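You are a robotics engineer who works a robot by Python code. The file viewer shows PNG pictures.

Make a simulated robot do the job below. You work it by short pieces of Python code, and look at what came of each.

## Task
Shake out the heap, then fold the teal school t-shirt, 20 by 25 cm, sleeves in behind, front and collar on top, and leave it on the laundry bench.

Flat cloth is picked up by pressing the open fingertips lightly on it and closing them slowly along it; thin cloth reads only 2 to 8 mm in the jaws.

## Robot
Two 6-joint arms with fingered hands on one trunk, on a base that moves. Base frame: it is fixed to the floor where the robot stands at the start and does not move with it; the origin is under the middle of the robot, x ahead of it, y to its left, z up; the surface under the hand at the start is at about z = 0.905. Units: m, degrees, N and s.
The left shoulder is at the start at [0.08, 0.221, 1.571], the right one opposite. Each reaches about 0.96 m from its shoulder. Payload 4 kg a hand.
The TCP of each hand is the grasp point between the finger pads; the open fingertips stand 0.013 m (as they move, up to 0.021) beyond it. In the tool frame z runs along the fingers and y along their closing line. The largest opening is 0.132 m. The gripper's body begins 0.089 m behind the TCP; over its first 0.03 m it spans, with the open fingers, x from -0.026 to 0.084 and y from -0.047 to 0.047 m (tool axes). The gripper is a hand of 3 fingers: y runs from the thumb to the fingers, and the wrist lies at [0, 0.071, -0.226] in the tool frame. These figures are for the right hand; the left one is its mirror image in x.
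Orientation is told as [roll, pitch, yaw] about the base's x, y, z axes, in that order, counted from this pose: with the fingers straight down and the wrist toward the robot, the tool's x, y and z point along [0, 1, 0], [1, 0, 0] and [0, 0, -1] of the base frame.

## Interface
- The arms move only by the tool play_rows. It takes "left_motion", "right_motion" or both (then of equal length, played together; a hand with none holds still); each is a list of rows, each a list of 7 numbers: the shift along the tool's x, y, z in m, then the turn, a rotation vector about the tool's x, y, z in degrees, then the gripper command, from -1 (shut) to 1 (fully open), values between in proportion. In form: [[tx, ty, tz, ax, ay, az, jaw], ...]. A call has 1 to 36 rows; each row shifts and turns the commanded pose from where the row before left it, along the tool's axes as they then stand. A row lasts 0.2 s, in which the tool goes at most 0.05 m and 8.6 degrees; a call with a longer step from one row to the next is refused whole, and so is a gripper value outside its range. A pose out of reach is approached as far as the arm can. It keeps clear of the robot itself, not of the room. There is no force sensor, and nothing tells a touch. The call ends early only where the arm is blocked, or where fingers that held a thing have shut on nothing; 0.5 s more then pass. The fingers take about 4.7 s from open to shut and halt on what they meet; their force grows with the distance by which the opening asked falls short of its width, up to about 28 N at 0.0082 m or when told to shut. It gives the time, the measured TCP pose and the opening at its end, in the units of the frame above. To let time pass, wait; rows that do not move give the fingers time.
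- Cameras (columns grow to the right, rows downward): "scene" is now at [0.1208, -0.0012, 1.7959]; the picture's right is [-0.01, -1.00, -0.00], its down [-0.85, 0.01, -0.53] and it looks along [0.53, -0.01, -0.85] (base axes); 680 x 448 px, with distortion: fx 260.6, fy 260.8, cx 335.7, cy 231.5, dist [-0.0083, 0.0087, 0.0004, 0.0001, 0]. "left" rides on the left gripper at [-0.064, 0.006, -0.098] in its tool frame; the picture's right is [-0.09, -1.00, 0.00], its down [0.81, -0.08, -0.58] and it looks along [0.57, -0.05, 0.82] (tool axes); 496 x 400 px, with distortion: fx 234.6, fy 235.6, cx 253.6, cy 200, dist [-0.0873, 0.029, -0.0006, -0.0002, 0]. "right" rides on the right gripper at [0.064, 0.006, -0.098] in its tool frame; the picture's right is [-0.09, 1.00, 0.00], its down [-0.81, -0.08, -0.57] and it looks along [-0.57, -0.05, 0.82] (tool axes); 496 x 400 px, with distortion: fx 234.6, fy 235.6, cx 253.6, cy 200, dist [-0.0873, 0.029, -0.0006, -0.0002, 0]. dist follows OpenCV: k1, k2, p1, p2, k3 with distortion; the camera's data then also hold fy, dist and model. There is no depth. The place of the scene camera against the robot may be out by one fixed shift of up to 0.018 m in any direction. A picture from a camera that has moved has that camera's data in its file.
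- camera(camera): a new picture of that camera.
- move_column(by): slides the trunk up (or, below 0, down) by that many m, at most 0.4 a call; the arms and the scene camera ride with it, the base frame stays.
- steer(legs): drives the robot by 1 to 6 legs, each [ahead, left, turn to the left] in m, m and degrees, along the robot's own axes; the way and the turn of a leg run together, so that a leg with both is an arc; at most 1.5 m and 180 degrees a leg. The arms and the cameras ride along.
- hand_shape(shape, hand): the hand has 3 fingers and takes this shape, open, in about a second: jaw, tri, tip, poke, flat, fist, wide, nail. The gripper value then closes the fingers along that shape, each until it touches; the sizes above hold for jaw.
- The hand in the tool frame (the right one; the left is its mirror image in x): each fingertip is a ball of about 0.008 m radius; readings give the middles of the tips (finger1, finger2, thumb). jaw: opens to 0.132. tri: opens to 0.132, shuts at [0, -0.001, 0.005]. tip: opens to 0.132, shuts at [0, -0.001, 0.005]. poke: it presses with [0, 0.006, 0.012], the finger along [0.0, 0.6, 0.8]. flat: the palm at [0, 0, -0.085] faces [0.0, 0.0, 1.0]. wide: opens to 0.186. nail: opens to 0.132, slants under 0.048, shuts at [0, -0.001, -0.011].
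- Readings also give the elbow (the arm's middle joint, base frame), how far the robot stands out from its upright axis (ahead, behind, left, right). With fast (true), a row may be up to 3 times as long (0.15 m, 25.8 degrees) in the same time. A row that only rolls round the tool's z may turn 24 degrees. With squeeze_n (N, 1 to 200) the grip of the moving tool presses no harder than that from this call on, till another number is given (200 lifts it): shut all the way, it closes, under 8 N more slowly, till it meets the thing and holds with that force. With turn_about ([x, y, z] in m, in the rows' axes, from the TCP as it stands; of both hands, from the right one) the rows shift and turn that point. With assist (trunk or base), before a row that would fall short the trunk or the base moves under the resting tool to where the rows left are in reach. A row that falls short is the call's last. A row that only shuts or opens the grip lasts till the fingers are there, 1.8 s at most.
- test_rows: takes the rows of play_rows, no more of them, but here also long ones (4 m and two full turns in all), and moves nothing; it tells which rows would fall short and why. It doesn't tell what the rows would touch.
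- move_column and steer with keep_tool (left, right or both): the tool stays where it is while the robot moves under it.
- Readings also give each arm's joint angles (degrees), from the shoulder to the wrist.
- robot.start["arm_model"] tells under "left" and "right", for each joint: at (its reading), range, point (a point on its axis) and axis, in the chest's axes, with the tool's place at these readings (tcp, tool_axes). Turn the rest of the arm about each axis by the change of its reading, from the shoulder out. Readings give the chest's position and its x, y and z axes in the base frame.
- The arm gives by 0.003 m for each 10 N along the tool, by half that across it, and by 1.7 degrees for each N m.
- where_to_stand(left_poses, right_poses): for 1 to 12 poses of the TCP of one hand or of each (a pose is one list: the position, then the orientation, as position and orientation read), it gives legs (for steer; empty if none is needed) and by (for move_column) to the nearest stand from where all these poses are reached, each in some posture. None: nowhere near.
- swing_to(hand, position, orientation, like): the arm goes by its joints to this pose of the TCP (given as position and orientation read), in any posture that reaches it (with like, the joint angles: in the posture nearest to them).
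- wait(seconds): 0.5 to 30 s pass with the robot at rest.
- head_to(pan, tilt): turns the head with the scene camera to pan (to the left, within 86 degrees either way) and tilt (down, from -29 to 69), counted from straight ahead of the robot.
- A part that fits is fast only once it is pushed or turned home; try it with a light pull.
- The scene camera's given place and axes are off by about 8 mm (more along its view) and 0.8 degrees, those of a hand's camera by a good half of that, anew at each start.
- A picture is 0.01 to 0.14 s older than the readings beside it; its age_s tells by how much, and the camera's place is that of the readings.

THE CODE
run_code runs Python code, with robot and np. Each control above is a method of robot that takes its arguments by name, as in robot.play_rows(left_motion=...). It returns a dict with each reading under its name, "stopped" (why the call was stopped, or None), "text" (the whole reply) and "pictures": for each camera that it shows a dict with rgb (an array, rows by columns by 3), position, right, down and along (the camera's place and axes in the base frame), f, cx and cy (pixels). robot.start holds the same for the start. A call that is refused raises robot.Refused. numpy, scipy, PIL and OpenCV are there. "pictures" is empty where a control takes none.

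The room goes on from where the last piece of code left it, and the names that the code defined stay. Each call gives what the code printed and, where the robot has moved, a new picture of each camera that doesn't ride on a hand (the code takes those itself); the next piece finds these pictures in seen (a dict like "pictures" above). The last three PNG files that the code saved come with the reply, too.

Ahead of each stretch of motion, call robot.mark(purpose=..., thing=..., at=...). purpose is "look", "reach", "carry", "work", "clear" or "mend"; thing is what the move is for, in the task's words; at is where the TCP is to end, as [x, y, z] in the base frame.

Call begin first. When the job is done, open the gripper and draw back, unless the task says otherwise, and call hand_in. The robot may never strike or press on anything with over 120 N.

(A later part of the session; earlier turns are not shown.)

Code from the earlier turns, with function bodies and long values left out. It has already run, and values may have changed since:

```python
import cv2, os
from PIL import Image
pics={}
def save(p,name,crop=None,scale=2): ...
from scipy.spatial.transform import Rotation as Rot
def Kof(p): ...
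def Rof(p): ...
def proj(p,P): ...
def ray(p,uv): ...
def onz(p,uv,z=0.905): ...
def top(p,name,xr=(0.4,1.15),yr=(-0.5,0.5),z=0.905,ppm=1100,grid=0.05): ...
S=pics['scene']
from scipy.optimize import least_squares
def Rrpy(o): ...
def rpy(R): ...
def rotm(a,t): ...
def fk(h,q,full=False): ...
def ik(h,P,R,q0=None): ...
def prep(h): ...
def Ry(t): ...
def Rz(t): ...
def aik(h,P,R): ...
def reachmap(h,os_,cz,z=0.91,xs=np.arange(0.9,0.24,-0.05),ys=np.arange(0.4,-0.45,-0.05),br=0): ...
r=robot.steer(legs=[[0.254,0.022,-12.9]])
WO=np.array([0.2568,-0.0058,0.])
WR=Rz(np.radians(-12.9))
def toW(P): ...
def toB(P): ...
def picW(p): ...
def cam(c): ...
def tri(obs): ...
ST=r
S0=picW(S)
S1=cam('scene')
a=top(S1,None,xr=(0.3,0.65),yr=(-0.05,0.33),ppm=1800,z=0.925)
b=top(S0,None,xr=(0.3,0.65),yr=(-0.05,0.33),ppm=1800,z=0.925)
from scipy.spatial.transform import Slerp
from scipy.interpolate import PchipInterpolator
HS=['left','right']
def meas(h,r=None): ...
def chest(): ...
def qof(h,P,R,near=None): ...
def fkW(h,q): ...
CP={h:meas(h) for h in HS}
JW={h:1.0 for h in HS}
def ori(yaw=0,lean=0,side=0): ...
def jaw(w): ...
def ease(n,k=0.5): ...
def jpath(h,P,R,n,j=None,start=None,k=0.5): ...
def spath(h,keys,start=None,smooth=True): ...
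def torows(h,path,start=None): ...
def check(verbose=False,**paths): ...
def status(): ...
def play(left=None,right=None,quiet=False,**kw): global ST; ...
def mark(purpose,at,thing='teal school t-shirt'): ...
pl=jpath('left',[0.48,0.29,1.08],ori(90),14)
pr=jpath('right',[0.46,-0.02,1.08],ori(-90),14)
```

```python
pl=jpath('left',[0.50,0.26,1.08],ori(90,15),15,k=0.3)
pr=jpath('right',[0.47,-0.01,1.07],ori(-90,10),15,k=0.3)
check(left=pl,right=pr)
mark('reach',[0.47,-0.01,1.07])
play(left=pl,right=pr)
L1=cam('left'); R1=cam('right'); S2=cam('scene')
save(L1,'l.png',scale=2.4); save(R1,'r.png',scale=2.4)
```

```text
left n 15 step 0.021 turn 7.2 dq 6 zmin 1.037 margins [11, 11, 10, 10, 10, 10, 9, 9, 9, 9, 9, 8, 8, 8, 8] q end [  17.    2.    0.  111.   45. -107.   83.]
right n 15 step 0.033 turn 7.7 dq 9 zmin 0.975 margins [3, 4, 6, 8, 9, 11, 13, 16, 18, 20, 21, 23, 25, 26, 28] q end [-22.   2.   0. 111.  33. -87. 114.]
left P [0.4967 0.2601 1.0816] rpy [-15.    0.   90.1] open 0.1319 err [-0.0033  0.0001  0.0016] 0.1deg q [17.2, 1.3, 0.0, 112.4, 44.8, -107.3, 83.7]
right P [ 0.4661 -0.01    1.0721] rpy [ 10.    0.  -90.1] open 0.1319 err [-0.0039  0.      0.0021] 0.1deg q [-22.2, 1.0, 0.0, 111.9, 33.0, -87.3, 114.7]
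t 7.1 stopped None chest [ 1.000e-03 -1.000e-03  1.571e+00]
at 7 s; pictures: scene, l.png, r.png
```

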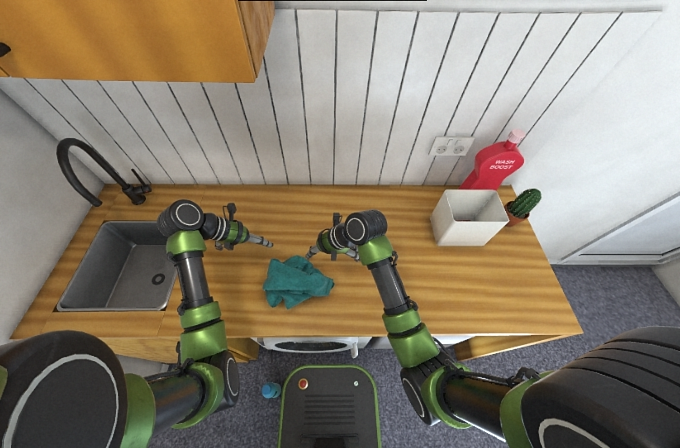

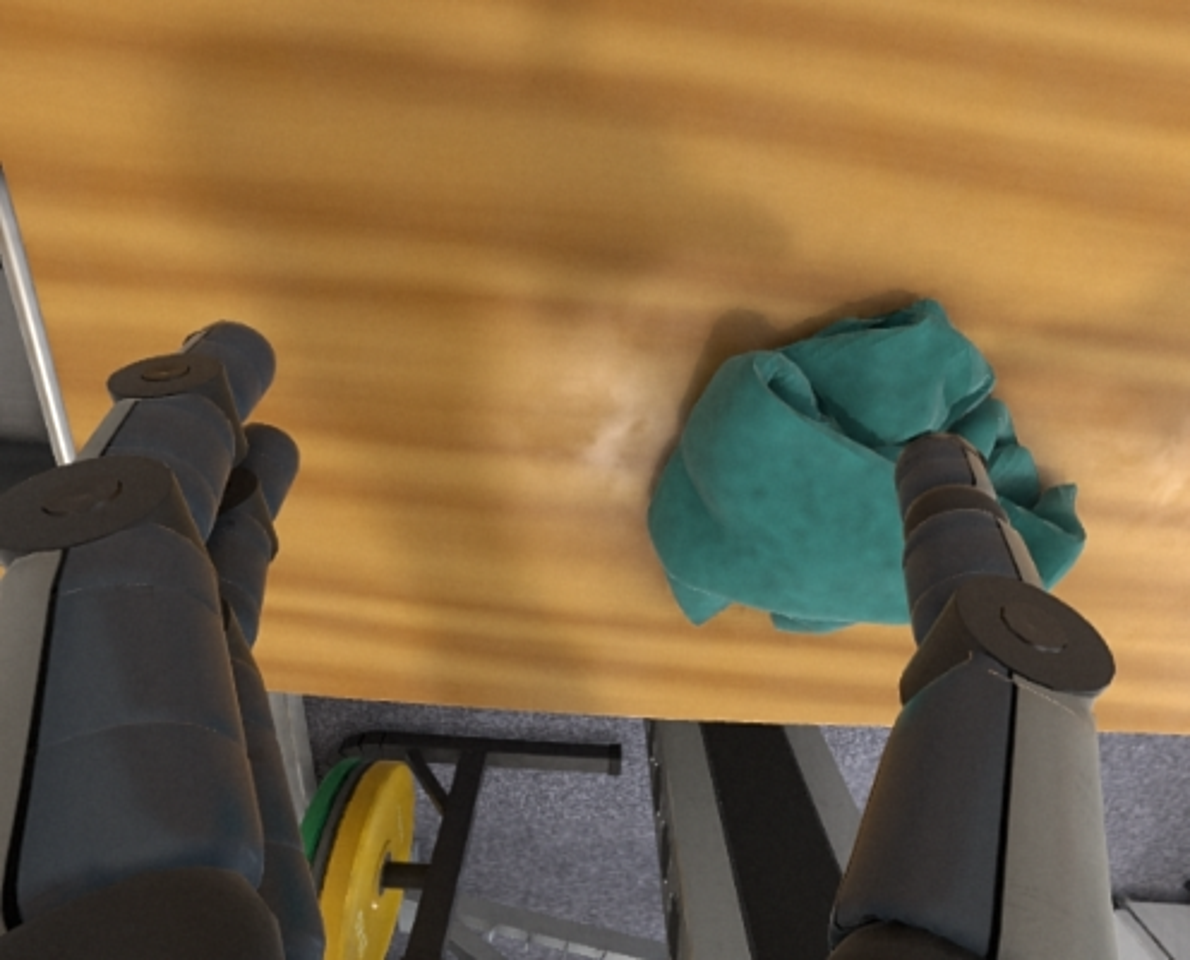

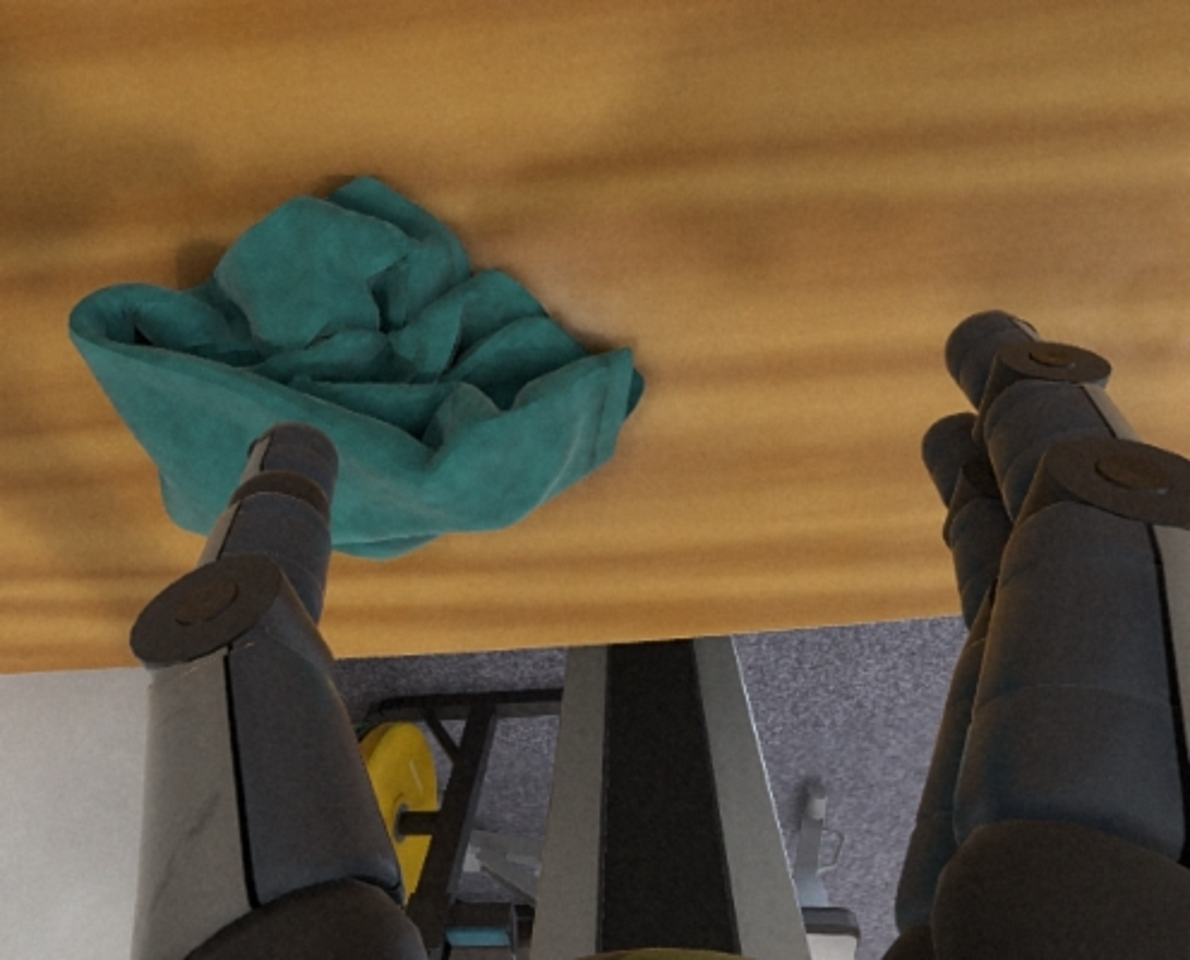

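```python
def enh(p,name,crop,scale,lo=None,hi=None):
    a=(p['rgb'] if isinstance(p,dict) else p)[crop[1]:crop[3],crop[0]:crop[2]].astype(np.float32)
    a=cv2.resize(a,None,fx=scale,fy=scale,interpolation=cv2.INTER_CUBIC)
    m=(a[...,1]>a[...,0]*1.15)
    g=a[...,1][m]; hi=hi or (np.percentile(g,99.5) if g.size else 255)
    a=np.clip(a/hi*235,0,255).astype(np.uint8); a=np.ascontiguousarray(a)
    st=20 if scale>=4 else 50
    for x in range(-(-crop[0]//st)*st,crop[2],st):
        c=int((x-crop[0]+0.5)*scale); cv2.line(a,(c,0),(c,8),(255,0,0),1); cv2.putText(a,str(x),(c-12,20),0,0.4,(255,0,0),1)
    for y in range(-(-crop[1]//st)*st,crop[3],st):
        c=int((y-crop[1]+0.5)*scale); cv2.line(a,(0,c),(8,c),(255,0,0),1); cv2.putText(a,str(y),(10,c+4),0,0.4,(255,0,0),1)
    if name: Image.fromarray(a).save(name)
    return a
enh(R1,'r.png',(20,60,290,245),5); enh(L1,'l.png',(260,110,470,275),6); enh(S2,'s.png',(250,245,345,320),12)
```

```text
at 7 s; pictures: r.png, l.png, s.png
```

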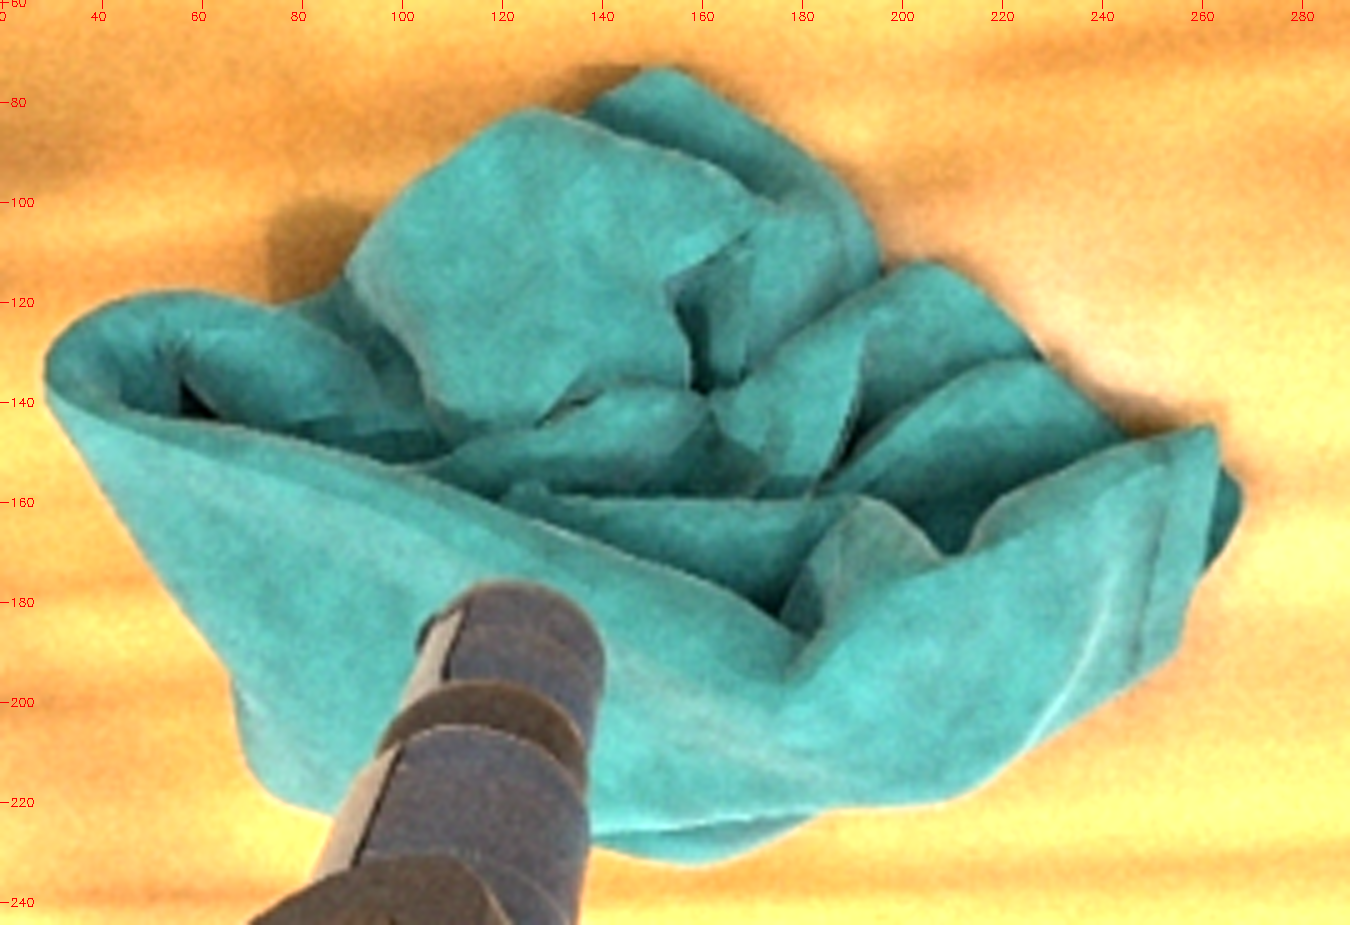

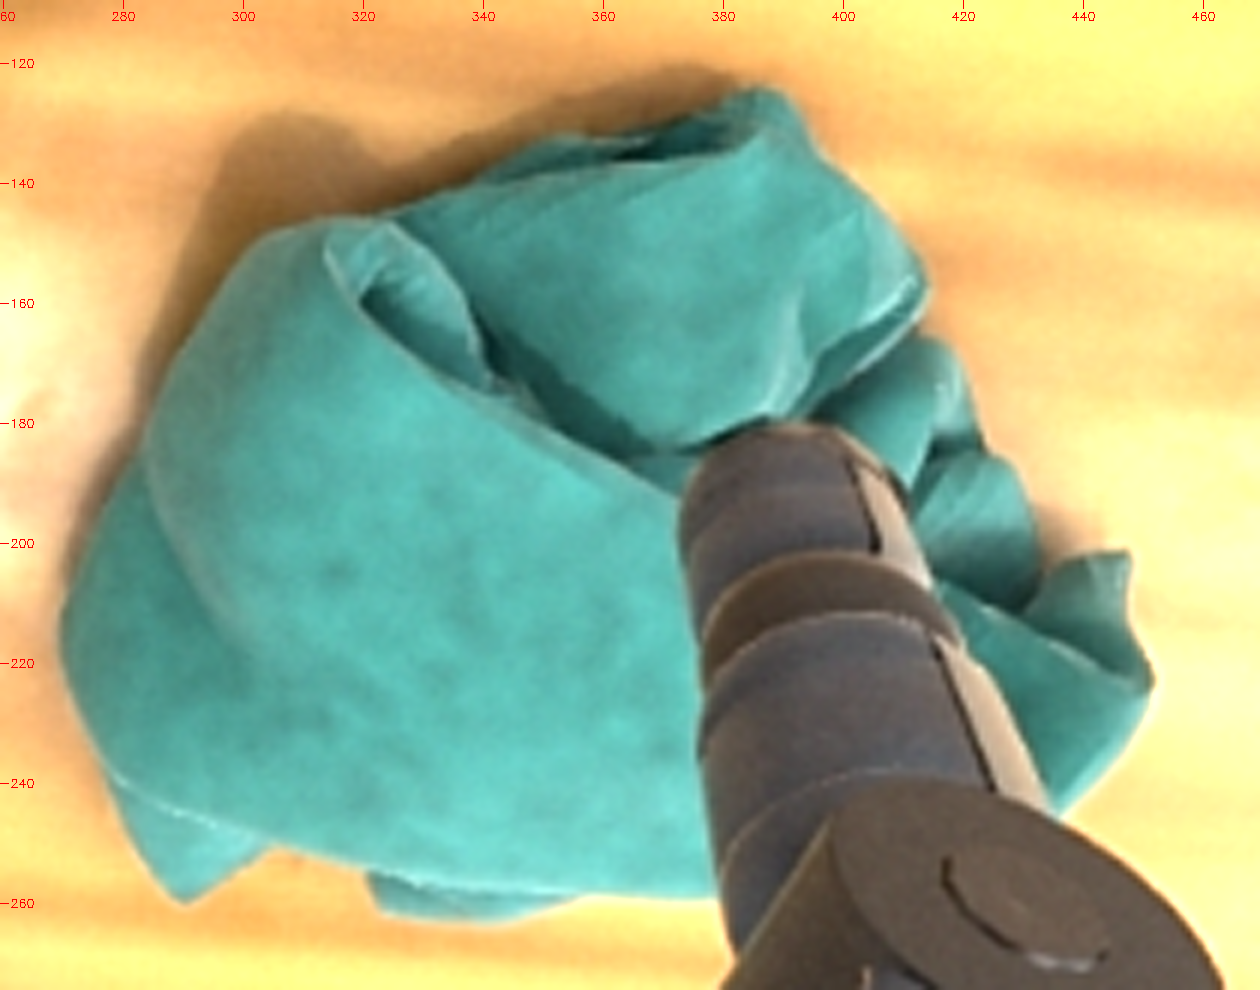

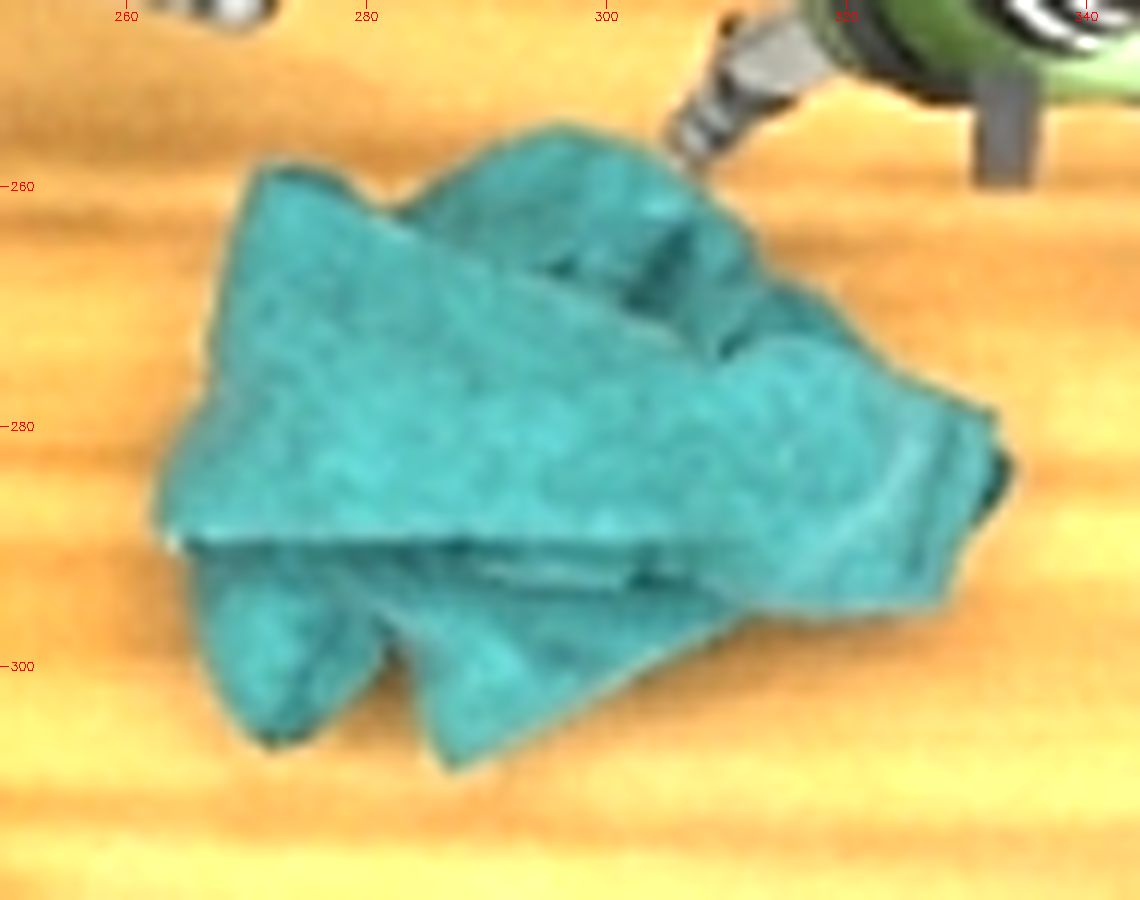

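```python
np.set_printoptions(suppress=True,precision=4,linewidth=160)
print('cuff far corner',tri([(R1,(262,145)),(L1,(447,201.5))]),tri([(R1,(262,145)),(L1,(447,201.5)),(S2,(332.5,279))]))
print('cuff near corner',tri([(R1,(255,190)),(S2,(328,294.5))]))
print('under tip',tri([(R1,(268,160)),(S2,(334,283.5))]))
print('far tip',tri([(R1,(152,73)),(L1,(386,124))]),tri([(R1,(152,73)),(L1,(386,124)),(S2,(296,255))]))
print('roll top',tri([(R1,(30,132)),(L1,(314,152))]),tri([(R1,(30,132)),(L1,(314,152)),(S2,(271,259.5))]))
print('bump',tri([(R1,(193,160)),(L1,(415,207))]),tri([(R1,(193,160)),(S2,(316,272.5))]))
print('lobe',tri([(R1,(205,112)),(L1,(415,166))]),tri([(R1,(225,131)),(L1,(424,185))]))
print('near tip',tri([(L1,(290,260)),(S2,(272,306.5))]),tri([(L1,(323,261)),(S2,(287,308.5))]))
print('edge R',onz(R1,[(150,274),(390,257.5)]),'edge L',onz(L1,[(120,289),(370,302)]))
```

```text
cuff far corner (array([ 0.4521, -0.0163,  0.9106]), [0.0024, 0.0024]) (array([ 0.4572, -0.0046,  0.9259]), [0.012, 0.0042, 0.0103])
cuff near corner (array([0.4052, 0.0084, 0.9228]), [0.0125, 0.0125])
under tip (array([ 0.442 , -0.0108,  0.932 ]), [0.0109, 0.0109])
far tip (array([0.5405, 0.0954, 0.9013]), [0.0012, 0.0012]) (array([0.5437, 0.1133, 0.9259]), [0.0261, 0.0057, 0.0289])
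roll top (array([0.5026, 0.1997, 0.9663]), [0.0019, 0.0019]) (array([0.5063, 0.2062, 0.9745]), [0.0116, 0.004, 0.014])
bump (array([0.4508, 0.0563, 0.9432]), [0.0018, 0.0018]) (array([0.4623, 0.0538, 0.9742]), [0.0073, 0.0073])
lobe (array([0.4942, 0.0437, 0.9057]), [0.0017, 0.0017]) (array([0.4713, 0.0241, 0.908 ]), [0.0022, 0.0022])
near tip (array([0.3625, 0.2011, 0.9411]), [0.0032, 0.0032]) (array([0.358 , 0.1535, 0.9325]), [0.0027, 0.0027])
edge R [[ 0.2704  0.1737  0.905 ]
 [ 0.2721 -0.1947  0.905 ]] edge L [[0.2648 0.444  0.905 ]
 [0.2659 0.0424 0.905 ]]
at 7 s; pictures: none, as the robot has not moved
```

```python
def tips(h,r=None):
    r=r or ST; P,R=meas(h,r); return P+np.array(r[h+'_fingertips'])@R.T
def over(p,crop,scale,pts,rad=0.008):
    a=cv2.resize(p['rgb'][crop[1]:crop[3],crop[0]:crop[2]],None,fx=scale,fy=scale,interpolation=cv2.INTER_CUBIC); a=np.ascontiguousarray(a)
    for X in pts:
        d=X-p['position']; d/=np.linalg.norm(d); e1=np.cross(d,[0.3,0.5,0.8]); e1/=np.linalg.norm(e1); e2=np.cross(d,e1)
        t=np.linspace(0,2*np.pi,40); uv=proj(p,X+rad*(np.cos(t)[:,None]*e1+np.sin(t)[:,None]*e2))
        cv2.polylines(a,[np.int32((uv-crop[:2]+0.5)*scale)],True,(255,0,0),1)
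    return a
Image.fromarray(over(S2,(200,190,400,290),6,np.r_[tips('left'),tips('right')])).save('s.png')
Image.fromarray(np.vstack([over(R1,(60,110,460,230),3,tips('right')),over(L1,(60,110,460,230),3,tips('left'))])).save('r.png')
print(proj(S2,np.r_[tips('left'),tips('right')]))
Image.fromarray(over(picW(pics['scene']),(230,150,450,270),6,np.r_[tips('left',robot.start),tips('right',robot.start)])).save('s0.png')
print(proj(S0,np.r_[tips('left',robot.start),tips('right',robot.start)]))
```

```text
[[226.8347 246.8366]
 [225.8723 254.4856]
 [274.4562 249.7798]
 [360.7458 255.9359]
 [361.243  263.4973]
 [312.5808 260.1273]]
[[277.2544 180.8615]
 [270.6328 180.8747]
 [274.0089 220.9101]
 [400.7159 214.711 ]
 [407.0499 214.4798]
 [410.5314 248.8209]]
at 7 s; pictures: s.png, r.png, s0.png
```

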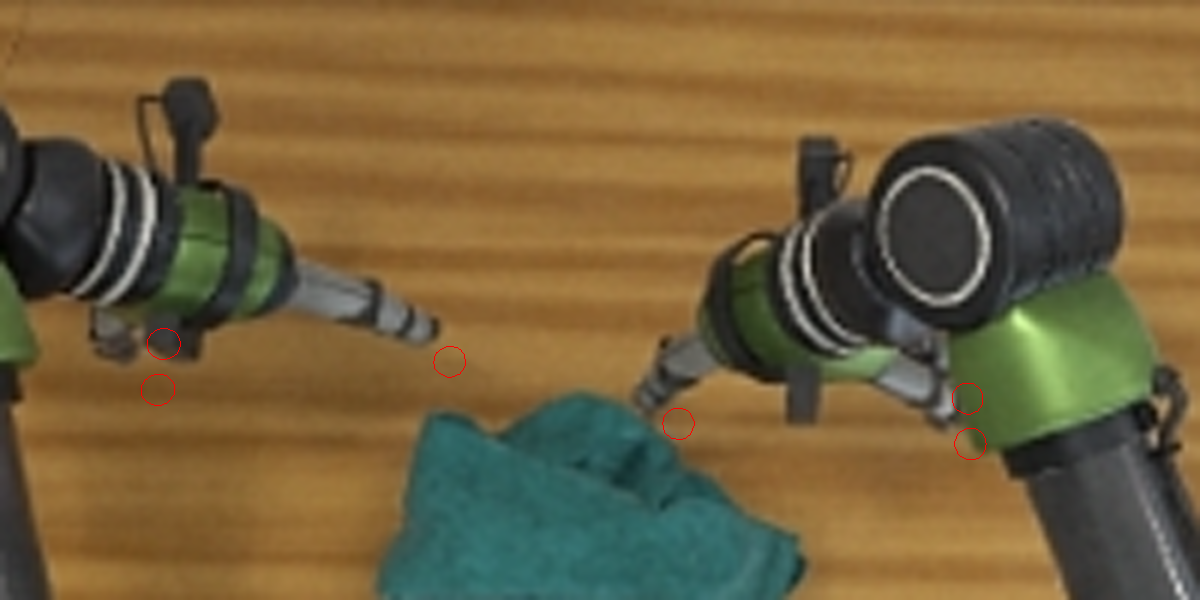

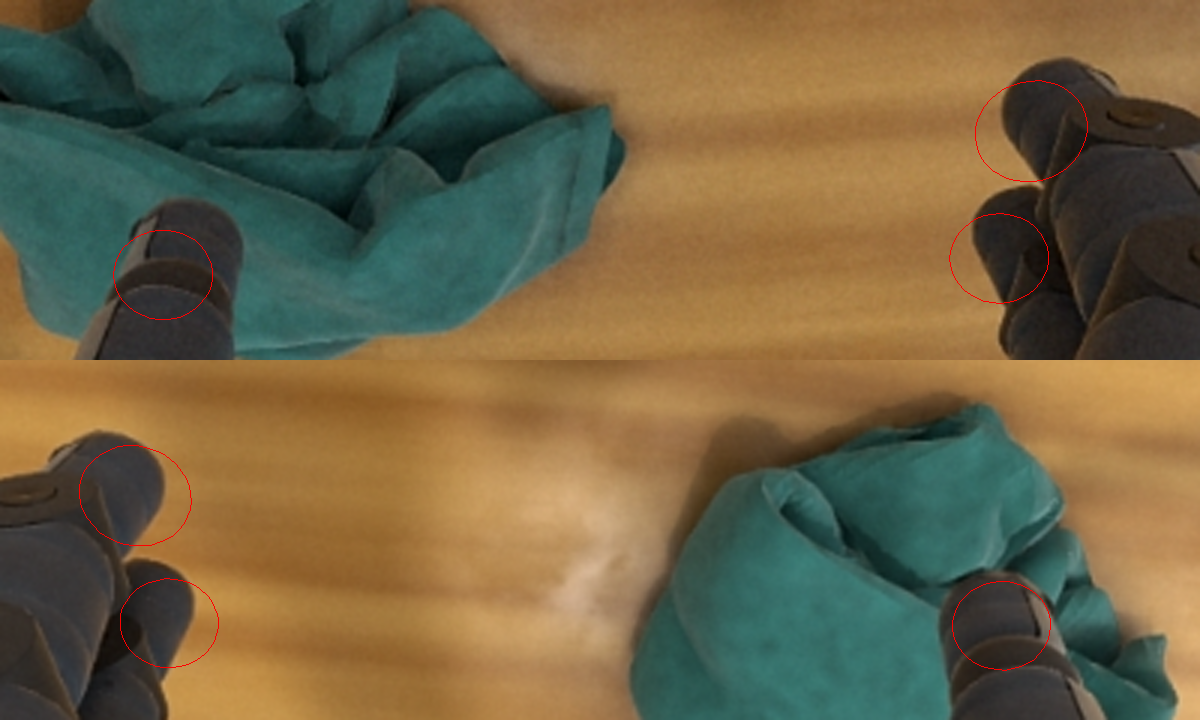

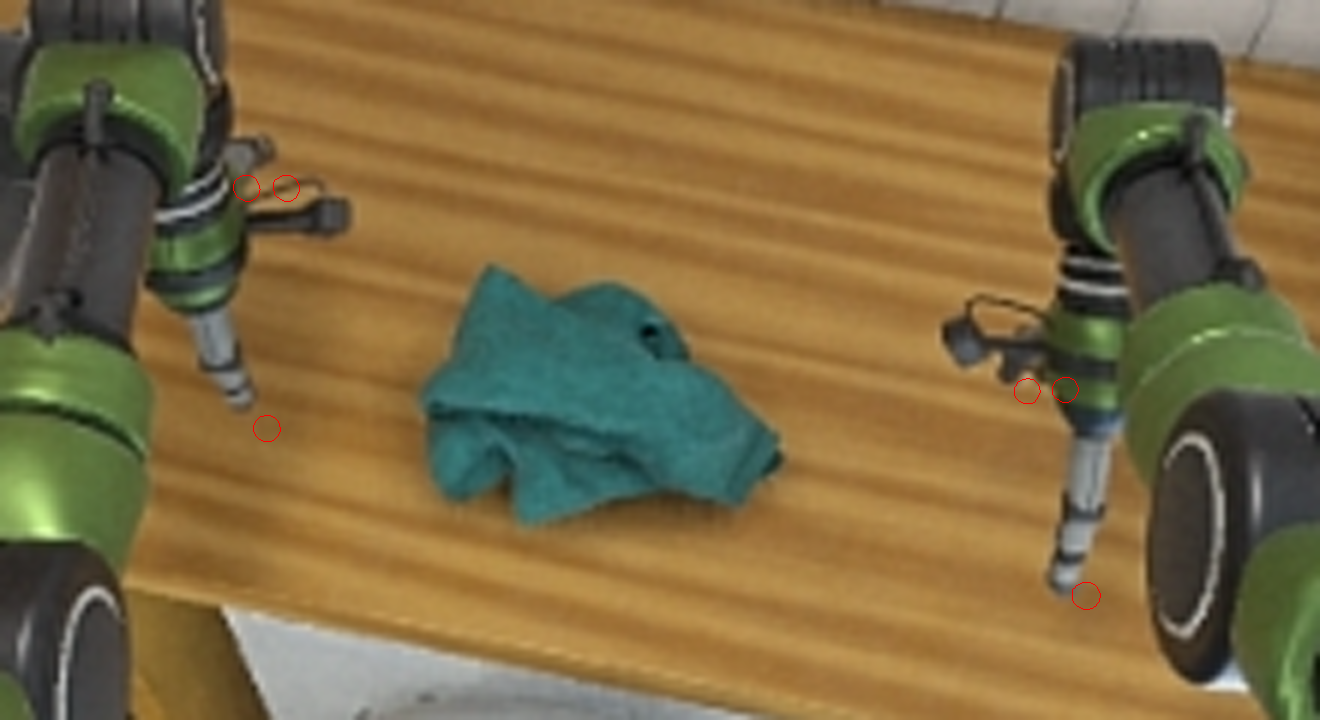

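```python
def corr(p,x):
    q=dict(p); R=Rof(p); q['position']=p['position']+x[:3]@R
    R2=Rot.from_rotvec(x[3:6]).as_matrix()@R
    q['right'],q['down'],q['along']=R2; return q
CI={'scene':0,'left':1,'right':2}
tl,tr=tips('left'),tips('right'); tl0,tr0=tips('left',robot.start),tips('right',robot.start)
KN=[('scene',S2,tl[2],(270.3,244.3),0.7),('scene',S2,tr[2],(307.8,256.0),0.7),('scene',S2,tl[1],(219.8,247.3),1.5),('scene',S2,tr[1],(356.5,258.7),1.2),
    ('scene',S0,tl0[2],(269.5,215.5),0.7),('scene',S0,tr0[2],(406.5,246.2),0.7),('scene',S0,tl0[0],(272.8,174.5),1),('scene',S0,tr0[0],(397.5,210.8),1)]
for c,p,T,obs,oy in [('right',R1,tr,[(1058,107),(1022,230),(193,243)],0),('left',L1,tl,[(110,480),(146,603),(992,617)],360)]:
    for X,o in zip(T,obs): KN.append((c,p,X,(60+o[0]/3-0.5,110+(o[1]-oy)/3-0.5),2.0))
TP=[[('right',R1,(262,145)),('left',L1,(447,201.5)),('scene',S2,(332.5,279))],
    [('right',R1,(255,190)),('scene',S2,(328,294.5))],[('right',R1,(268,160)),('scene',S2,(334,283.5))],
    [('right',R1,(152,73)),('left',L1,(386,124))],[('right',R1,(30,132)),('left',L1,(314,152)),('scene',S2,(271,259.5))],
    [('right',R1,(205,112)),('left',L1,(415,166))],[('right',R1,(225,131)),('left',L1,(424,185))],
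    [('left',L1,(290,260)),('scene',S2,(272,306.5))],[('right',R1,(193,160)),('scene',S2,(316,272.5))],[('right',R1,(178,186)),('scene',S2,(309.5,274))]]
ED=[('right',R1,(150,274)),('right',R1,(390,257.5)),('left',L1,(120,289)),('left',L1,(370,302)),('scene',S2,(240,337.5)),('scene',S2,(480,335.3))]
def fit():
    X0=np.array([tri([(p,uv) for c,p,uv in t])[0] for t in TP])
    def f(x):
        C=x[:18].reshape(3,6); zb,ea,eb=x[18:21]; X=x[21:].reshape(-1,3); r=[]
        r+=list(C[0,:3]/0.012)+list(C[0,3:]/0.012)+list(C[1:,:3].ravel()/0.004)+list(C[1:,3:].ravel()/0.007)+[(zb-0.905)/0.003]
        for c,p,P,uv,s in KN: r+=list((proj(corr(p,C[CI[c]]),P)[0]-uv)/s)
        for t,P in zip(TP,X):
            for c,p,uv in t: r+=list((proj(corr(p,C[CI[c]]),P)[0]-uv)/(1.0 if c=='scene' else 2.0))
        for c,p,uv in ED:
            Q=onz(corr(p,C[CI[c]]),[uv],zb)[0]; r.append((Q[0]-ea-eb*Q[1])/0.003)
        return np.array(r)
    s=least_squares(f,np.r_[np.zeros(18),0.905,0.27,0,X0.ravel()],loss='soft_l1',x_scale=0.01)
    return s
s=fit(); CC=s.x[:18].reshape(3,6); print(CC[:,:3],np.degrees(CC[:,3:]),s.x[18:21]); print(s.x[21:].reshape(-1,3)); print(np.round(s.fun,1))
def camraw(c): return picW(robot.camera(camera=c)['pictures'][c])
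def cam(c):
    p=camraw(c); q=corr(p,CC[CI[c]]); q['raw']=p; return q
```

```text
[[ 0.0022  0.0063  0.0078]
 [ 0.0029  0.002   0.0023]
 [-0.0047  0.0044 -0.0004]] [[ 0.5288 -0.7208  0.8018]
 [ 0.1798 -0.0581  0.2239]
 [ 0.2404  0.0789 -0.0087]] [ 0.903   0.2618 -0.0058]
[[ 0.4504 -0.0112  0.9177]
 [ 0.3952  0.0028  0.9125]
 [ 0.433  -0.0165  0.917 ]
 [ 0.5366  0.0983  0.9096]
 [ 0.4987  0.199   0.9741]
 [ 0.4916  0.0478  0.9136]
 [ 0.4694  0.0285  0.9158]
 [ 0.3506  0.1892  0.9238]
 [ 0.4539  0.0532  0.9686]
 [ 0.4381  0.0652  0.9914]]
[ 0.2  0.5  0.6  0.8 -1.   1.2  0.7  0.5  0.6 -1.2  1.1 -0.1  0.4 -0.1  0.6  0.6  0.2 -0.  -0.7 -1.2  0.5  0.3 -0.6  0.1  1.   0.4  0.8  0.1  0.4  0.4 -0.7
  0.6  0.7 -0.   0.7 -0.3 -0.7  0.1  0.2 -0.2  0.8  0.1 -0.4  0.1  0.9  0.  -0.5  0.1  0.3 -0.1 -0.2  0.1 -0.3 -0.3  0.   0.5  0.  -0.1  0.   0.1 -0.   0.
  0.   0.  -0.   0.  -1.1 -0.4  2.2  0.2 -0.5  0.   0.1  0.  -0.1  0.   0.2  0.  -0.2  0.3 -0.1 -0.4  0.2  0.6  0.1 -2.5 -0.4  0.1  0.  -0.2 -0.1  0.1  0.1
  0.1  0.2 -0.4 -0.1]
at 7 s; pictures: none, as the robot has not moved
```

```python
pr=spath('right',[(5,[0.42,0.0,1.00],ori(-90),jaw(0.05)),(4,[0.418,0.0,0.955],None,None)])
pr=[(p,r,jaw(0.05)) for p,r,j in pr]
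check(right=pr)
mark('reach',[0.418,0.0,0.925])
play(right=pr)
print(ST['right_fingertips'])
R2=cam('right'); save(R2,'r.png',scale=2.4); L2=cam('left'); save(L2,'l.png',scale=2)
```

```text
right n 9 step 0.021 turn 2.0 dq 3 zmin 0.955 margins [28, 29, 30, 30, 31, 32, 34, 35, 37] q end [-24.  -1.   0.  95.  37. -78. 111.]
left P [0.4967 0.26   1.0816] rpy [-15.    0.   90.1] open 0.1319 err [-0.0033  0.      0.0016] 0.1deg q [17.2, 1.4, 0.0, 112.4, 44.8, -107.3, 83.8]
right P [ 0.4139 -0.0004  0.9577] rpy [  0.2  -0.1 -90.1] open 0.0497 err [-0.0041 -0.0004  0.0027] 0.2deg q [-24.4, -2.4, 0.0, 97.0, 36.5, -77.9, 112.0]
t 9.4 stopped None chest [ 0.001 -0.001  1.571]
[[0.012, 0.0323, 0.0049], [-0.012, 0.0324, 0.0054], [-0.0004, -0.0331, 0.0038]]
at 10 s; pictures: scene, r.png, l.png
```

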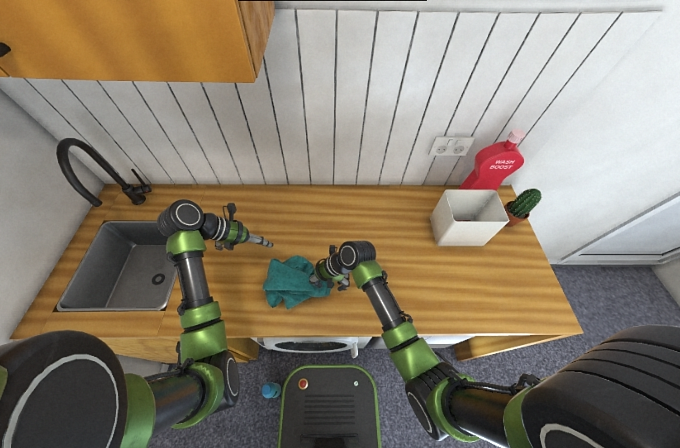

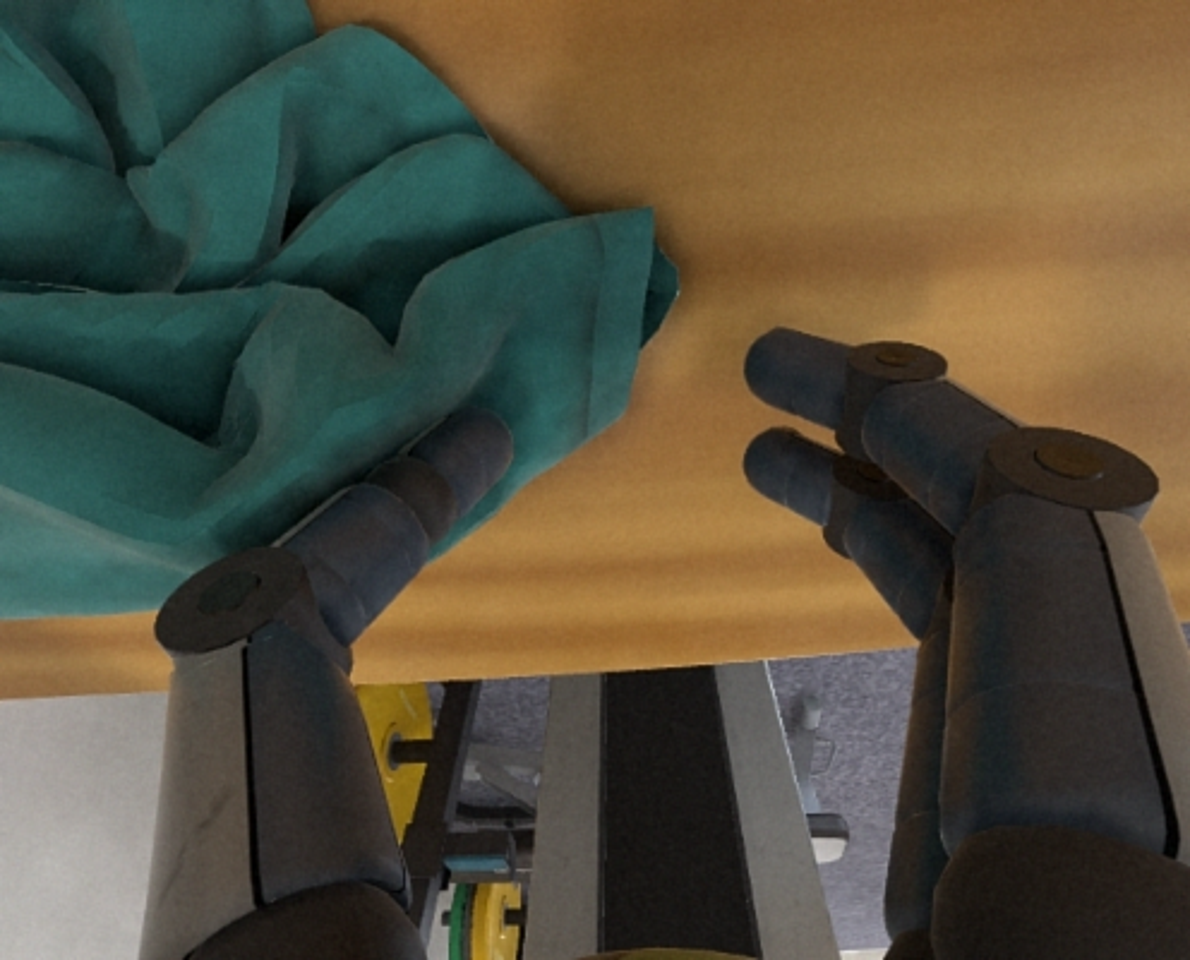

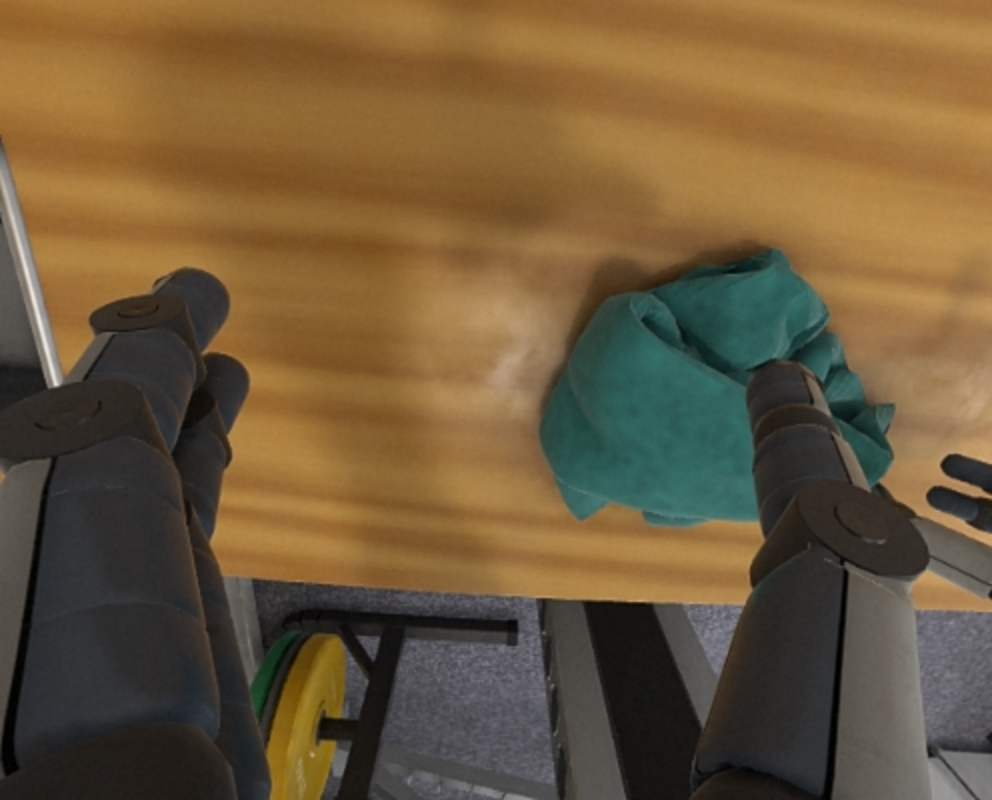

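```python
def sync(*hs):
    for h in hs or HS: CP[h]=meas(h)
def hold(h,n,j=None):
    return [(CP[h][0],CP[h][1],JW[h] if j is None else j)]*n
sync()
pr=spath('right',[(3,[0.420,0.003,0.925],ori(-90),None),(2,[0.420,0.003,0.9175],None,None)])
play(right=pr); print(ST['right_fingertips'])
R3=cam('right')
mark('work',[0.420,0.003,0.9175])
play(right=hold('right',2,-1)); print(ST['right_fingertips'])
R4=cam('right'); Image.fromarray(np.hstack([R3['rgb'],R4['rgb']])).resize((1488,600),Image.BICUBIC).save('r.png')
```

```text
left P [0.4959 0.2599 1.0817] rpy [-15.    0.   90.1] open 0.1319 err [-0.0008 -0.0002  0.0001] 0.0deg q [17.1, 1.5, 0.0, 112.2, 44.7, -107.2, 83.7]
right P [0.4202 0.0041 0.9238] rpy [  0.    1.2 -89.8] open 0.0493 err [0.0002 0.0011 0.0063] 1.2deg q [-23.8, -0.7, 0.0, 89.0, 39.0, -73.3, 107.1]
t 11.1 stopped None chest [-0.002 -0.002  1.571]
[[0.0116, 0.033, 0.0047], [-0.012, 0.0324, 0.0054], [0.0004, -0.0329, 0.0024]]
left P [0.4964 0.2602 1.0818] rpy [-15.    0.   90.1] open 0.1319 err [-0.0002  0.0002  0.0002] 0.0deg q [17.2, 1.4, 0.0, 112.4, 44.8, -107.3, 83.8]
right P [0.4209 0.0039 0.9207] rpy [  0.1   0.5 -90. ] open 0.0101 err [0.0009 0.0009 0.0032] 0.5deg q [-24.1, -0.7, 0.0, 88.7, 38.3, -72.9, 107.5]
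t 14.4 stopped None chest [-0.    -0.001  1.571]
[[0.0127, -0.0065, 0.0014], [-0.0122, -0.0074, 0.0005], [0.0002, -0.019, 0.0]]
at 14 s; pictures: scene, r.png
```

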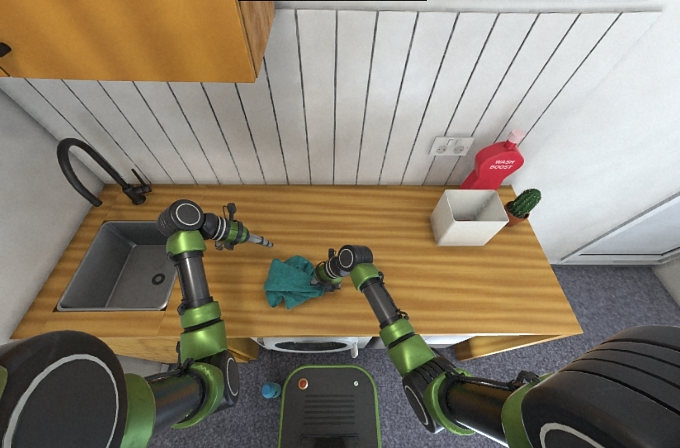

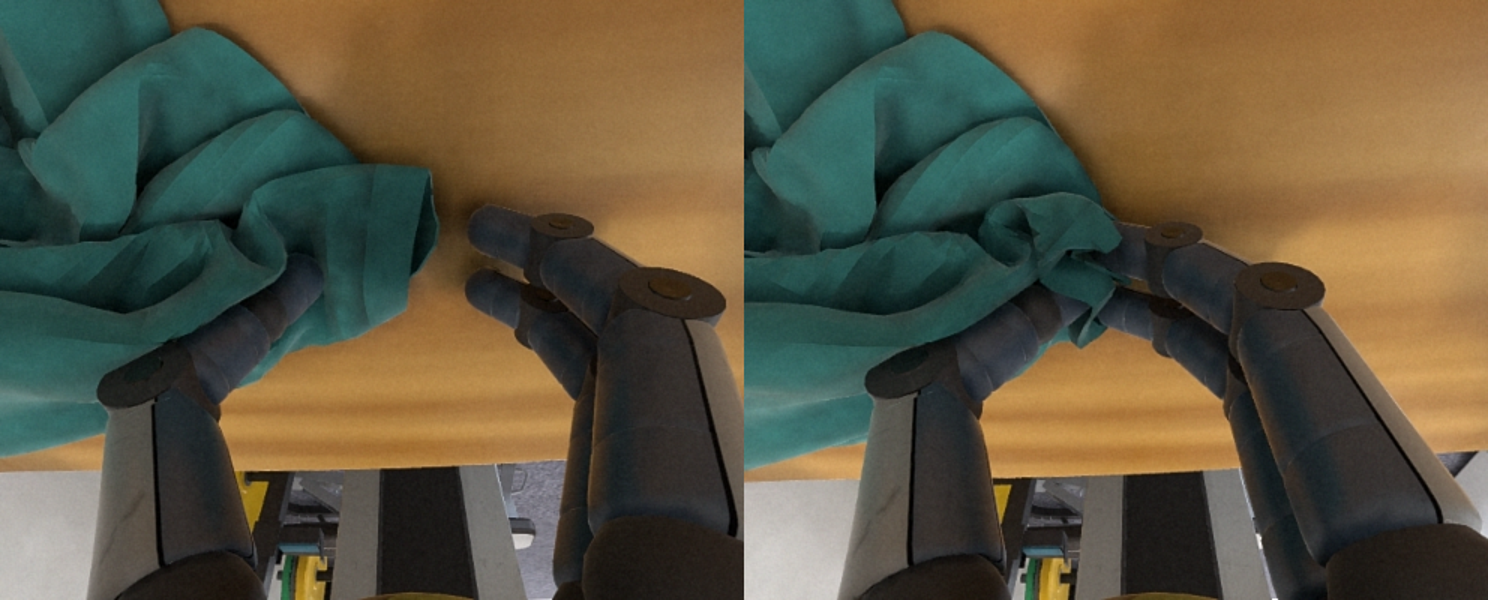

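```python
for z in [1.1,1.2,1.3,1.4,1.5,1.55]:
    line='%.2f '%z
    for side in [0,20,40]:
        line+=' | side %d: '%side
        for lean in [0,20,40,60,80]:
            q,m=qof('right',np.array([0.47,-0.02,z]),ori(-90,lean,side)); line+='%4d'%m
    print(line)
pr=spath('right',[(3,[0.42,0.01,0.97],None,None),(6,[0.44,0.02,1.17],ori(-90,20),None),(9,[0.48,0.0,1.47],ori(-90,65,10),None)])
check(True,right=pr)
```

```text
1.10  | side 0:   15  28  24  28  39 | side 20:   21  29  26  31   3 | side 40:   23  37  34  38 -11
1.20  | side 0:    3  16  11  13  21 | side 20:   13  18  12  15  25 | side 40:   20  23  18  20  -8
1.30  | side 0:   -7   1   3   1   7 | side 20:    6  10   2   2   9 | side 40:   18  13   6   6  14
1.40  | side 0:  -16 -12  -1  -5  -4 | side 20:    0   5  -2  -6  -2 | side 40:   16   7  -1  -4   0
1.50  | side 0:  -21 -21 -17  -6  -9 | side 20:   -3  -2  -1  -9  -9 | side 40:    7   7  -4 -10  -8
1.55  | side 0:  -23 -24 -22 -10 -10 | side 20:   -3  -4  -3  -8 -11 | side 40:    1   6  -2 -10 -10
[0.42  0.006 0.932] [  0.   0. -90.] [-24.  -0.   0.  90.  38. -74. 109.] 40
[0.42  0.008 0.949] [  0.   0. -90.] [-25.  -0.   0.  93.  37. -76. 111.] 38
[0.42 0.01 0.97] [  0.   0. -90.] [-25.  -0.   0.  96.  37. -79. 113.] 36
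[0.421 0.012 0.996] [  3.   0. -90.] [-26.  -2.   0. 102.  35. -79. 115.] 35
[0.424 0.014 1.027] [  7.   0. -90.] [-27.  -2.   0. 108.  33. -81. 117.] 34
[0.427 0.016 1.062] [ 10.   0. -90.] [-28.  -2.   0. 113.  31. -83. 118.] 32
[0.431 0.018 1.098] [ 13.   0. -90.] [-29.  -2.   0. 119.  29. -85. 120.] 28
[0.436 0.02  1.135] [ 17.   0. -90.] [-30.  -1.   0. 124.  27. -88. 121.] 23
[0.44 0.02 1.17] [ 20.  -0. -90.] [-31.   1.   0. 128.  25. -91. 122.] 19
[0.444 0.02  1.203] [ 25.   1. -90.] [-31.   1.   0. 132.  23. -91. 122.] 14
[0.448 0.019 1.237] [ 30.   2. -91.] [-32.   2.   0. 136.  21. -91. 122.] 10
[0.452 0.018 1.27 ] [ 35.   3. -91.] [-33.   3.   0. 140.  19. -91. 121.] 7
[0.456 0.016 1.303] [ 40.   4. -91.] [-33.   5.   0. 143.  17. -91. 120.] 3
[0.461 0.014 1.337] [ 45.   6. -91.] [-34.   6.   0. 146.  15. -92. 119.] 1
[0.465 0.011 1.37 ] [ 50.   7. -91.] [-34.   8.   0. 148.  14. -92. 118.] -1
[0.47  0.008 1.403] [ 55.   8. -91.] [-34.  11.   0. 150.  12. -92. 116.] -3
[0.475 0.004 1.437] [ 60.   9. -90.] [-34.  13.   0. 152.  11. -92. 114.] -4
[0.48 0.   1.47] [ 65.  10. -90.] [-34.  16.   0. 153.  11. -91. 112.] -5
right n 18 step 0.037 turn 5.1 dq 6 zmin 0.932 margins [40, 38, 36, 35, 34, 32, 28, 23, 19, 14, 10, 7, 3, 1, -1, -3, -4, -5] q end [-34.  16.   0. 153.  11. -91. 112.]
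at 14 s; pictures: none, as the robot has not moved
```

```python
def best(h,P,yaws,leans,sides,n=6):
    L=[]
    for y in yaws:
        for l in leans:
            for s_ in sides:
                q,m=qof(h,np.array(P),ori(y,l,s_)); L.append((round(m),y,l,s_,None if q is None else np.round(q)))
    L.sort(key=lambda t:-t[0]); print(h,P)
    for t in L[:n]: print('  ',t)
for P in [[0.55,-0.03,1.47],[0.52,-0.2,1.42],[0.6,-0.2,1.35]]:
    for yaw in [-90,-120,-150,-60]:
        best('right',P,[yaw],range(0,91,10),range(-20,61,10),3)
```

```text
right [0.55, -0.03, 1.47]
   (30, -90, 0, 60, array([  5.,  33.,   0., 109., 100., -85., 141.]))
   (30, -90, 10, 60, array([  5.,  28.,   0., 117.,  94., -80., 139.]))
   (28, -90, 10, 50, array([  3.,  33.,   0., 118.,  86., -87., 144.]))
right [0.55, -0.03, 1.47]
   (14, -120, 90, 60, array([ -37.,   -0.,    0.,  133.,  -99.,  -28., -106.]))
   (13, -120, 90, 50, array([ -36.,   -1.,    0.,  134.,  -91.,  -21., -120.]))
   (12, -120, 30, 20, array([-12.,  35.,   0., 135.,  33., -98., 160.]))
right [0.55, -0.03, 1.47]
   (18, -150, 10, 60, array([   1.,   26.,    0.,  129.,   50.,  -76., -154.]))
   (17, -150, 0, 60, array([   3.,   30.,    0.,  122.,   59.,  -81., -155.]))
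   (17, -150, 90, 50, array([ -41.,    2.,    0.,  130., -103.,  -43.,  -90.]))
right [0.55, -0.03, 1.47]
   (25, -60, 20, 60, array([  4.,  29.,   0., 118.,  98., -90., 112.]))
   (22, -60, 30, 60, array([  3.,  24.,   0., 125.,  90., -85., 109.]))
   (21, -60, 30, 50, array([  2.,  29.,   0., 126.,  84., -93., 114.]))
right [0.52, -0.2, 1.42]
   (26, -90, 20, 60, array([ 28.,  20.,   0., 119., 107., -89., 130.]))
   (22, -90, 30, 60, array([ 29.,  14.,   0., 125., 103., -83., 125.]))
   (20, -90, 10, 60, array([ 27.,  25.,   0., 111., 111., -95., 134.]))
right [0.52, -0.2, 1.42]
   (15, -120, 30, 60, array([ 28.,  10.,   0., 132.,  87., -70., 154.]))
   (14, -120, 20, 60, array([ 29.,  16.,   0., 126.,  91., -78., 158.]))
   (13, -120, 20, 30, array([ 21.,  27.,   0., 132.,  72., -98., 159.]))
right [0.52, -0.2, 1.42]
   (6, -150, 90, 10, array([  1., -20.,   0., 141., 117., -15.,  47.]))
   (6, -150, 90, 20, array([ -2., -20.,   0., 141., 152., -10.,  18.]))
   (6, -150, 90, 30, array([  -6.,  -20.,    0.,  141., -156.,  -11.,  -27.]))
right [0.52, -0.2, 1.42]
   (20, -60, 40, 60, array([ 29.,  15.,   0., 127., 104., -95.,  97.]))
   (15, -60, 30, 60, array([  28.,   20.,    0.,  120.,  110., -100.,  102.]))
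   (14, -60, 40, 50, array([  27.,   18.,    0.,  130.,   99., -101.,  100.]))
right [0.6, -0.2, 1.35]
   (34, -90, 40, 60, array([ 23.,  11.,   0., 113.,  99., -75., 103.]))
   (32, -90, 30, 60, array([ 24.,  17.,   0., 107., 101., -83., 109.]))
   (31, -90, 40, 50, array([ 22.,  13.,   0., 116.,  91., -80., 105.]))
right [0.6, -0.2, 1.35]
   (33, -120, 30, 60, array([ 23.,  12.,   0., 114.,  90., -66., 137.]))
   (31, -120, 20, 60, array([ 24.,  18.,   0., 107.,  92., -75., 141.]))
   (30, -120, 30, 50, array([ 22.,  14.,   0., 117.,  81., -71., 138.]))
right [0.6, -0.2, 1.35]
   (26, -150, 90, 50, array([  -9.,  -10.,    0.,  121., -133.,  -27.,  -34.]))
   (25, -150, 90, 0, array([  3., -11.,   0., 122., 124., -26.,  31.]))
   (25, -150, 90, 60, array([ -11.,  -10.,    0.,  122., -120.,  -32.,  -39.]))
right [0.6, -0.2, 1.35]
   (29, -60, 50, 60, array([ 23.,  11.,   0., 115.,  96., -86.,  76.]))
   (27, -60, 60, 60, array([ 21.,   5.,   0., 120.,  92., -77.,  69.]))
   (24, -60, 50, 50, array([ 22.,  13.,   0., 118.,  88., -91.,  77.]))
at 14 s; pictures: none, as the robot has not moved
```

```python
pr=spath('right',[(3,[0.422,0.008,0.97],None,None),(6,[0.46,0.01,1.17],ori(-90,12,12),None),(9,[0.53,-0.02,1.47],ori(-90,15,45),None)])
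check(right=pr)
mark('work',[0.53,-0.02,1.47])
play(right=pr); print(ST['right_fingertips'])
S3=cam('scene'); R5=cam('right'); L5=cam('left')
Image.fromarray(np.hstack([L5['rgb'],R5['rgb']])).resize((1488,600),Image.BICUBIC).save('r.png')
save(S3,'s.png',(230,100,450,340),4)
```

```text
right n 18 step 0.038 turn 3.7 dq 5 zmin 0.932 margins [40, 38, 35, 34, 32, 30, 28, 25, 23, 21, 20, 19, 18, 18, 18, 19, 20, 21] q end [  0.  32.   0. 125.  78. -89. 147.]
left P [0.4967 0.2598 1.0817] rpy [-15.    0.   90.1] open 0.1319 err [ 0.0001 -0.0003  0.0001] 0.0deg q [17.2, 1.2, 0.0, 112.6, 44.8, -107.4, 83.8]
right P [ 0.5324 -0.0206  1.4695] rpy [ 14.5  45.  -90.3] open 0.0085 err [ 0.0024 -0.0006 -0.0005] 0.4deg q [0.4, 31.7, 0.0, 126.2, 78.3, -89.6, 148.0]
t 18.6 stopped None chest [ 0.002 -0.002  1.571]
[[0.0127, -0.0065, 0.0014], [-0.0113, -0.0067, 0.0012], [0.0004, -0.0193, 0.0008]]
at 19 s; pictures: scene, r.png, s.png
```

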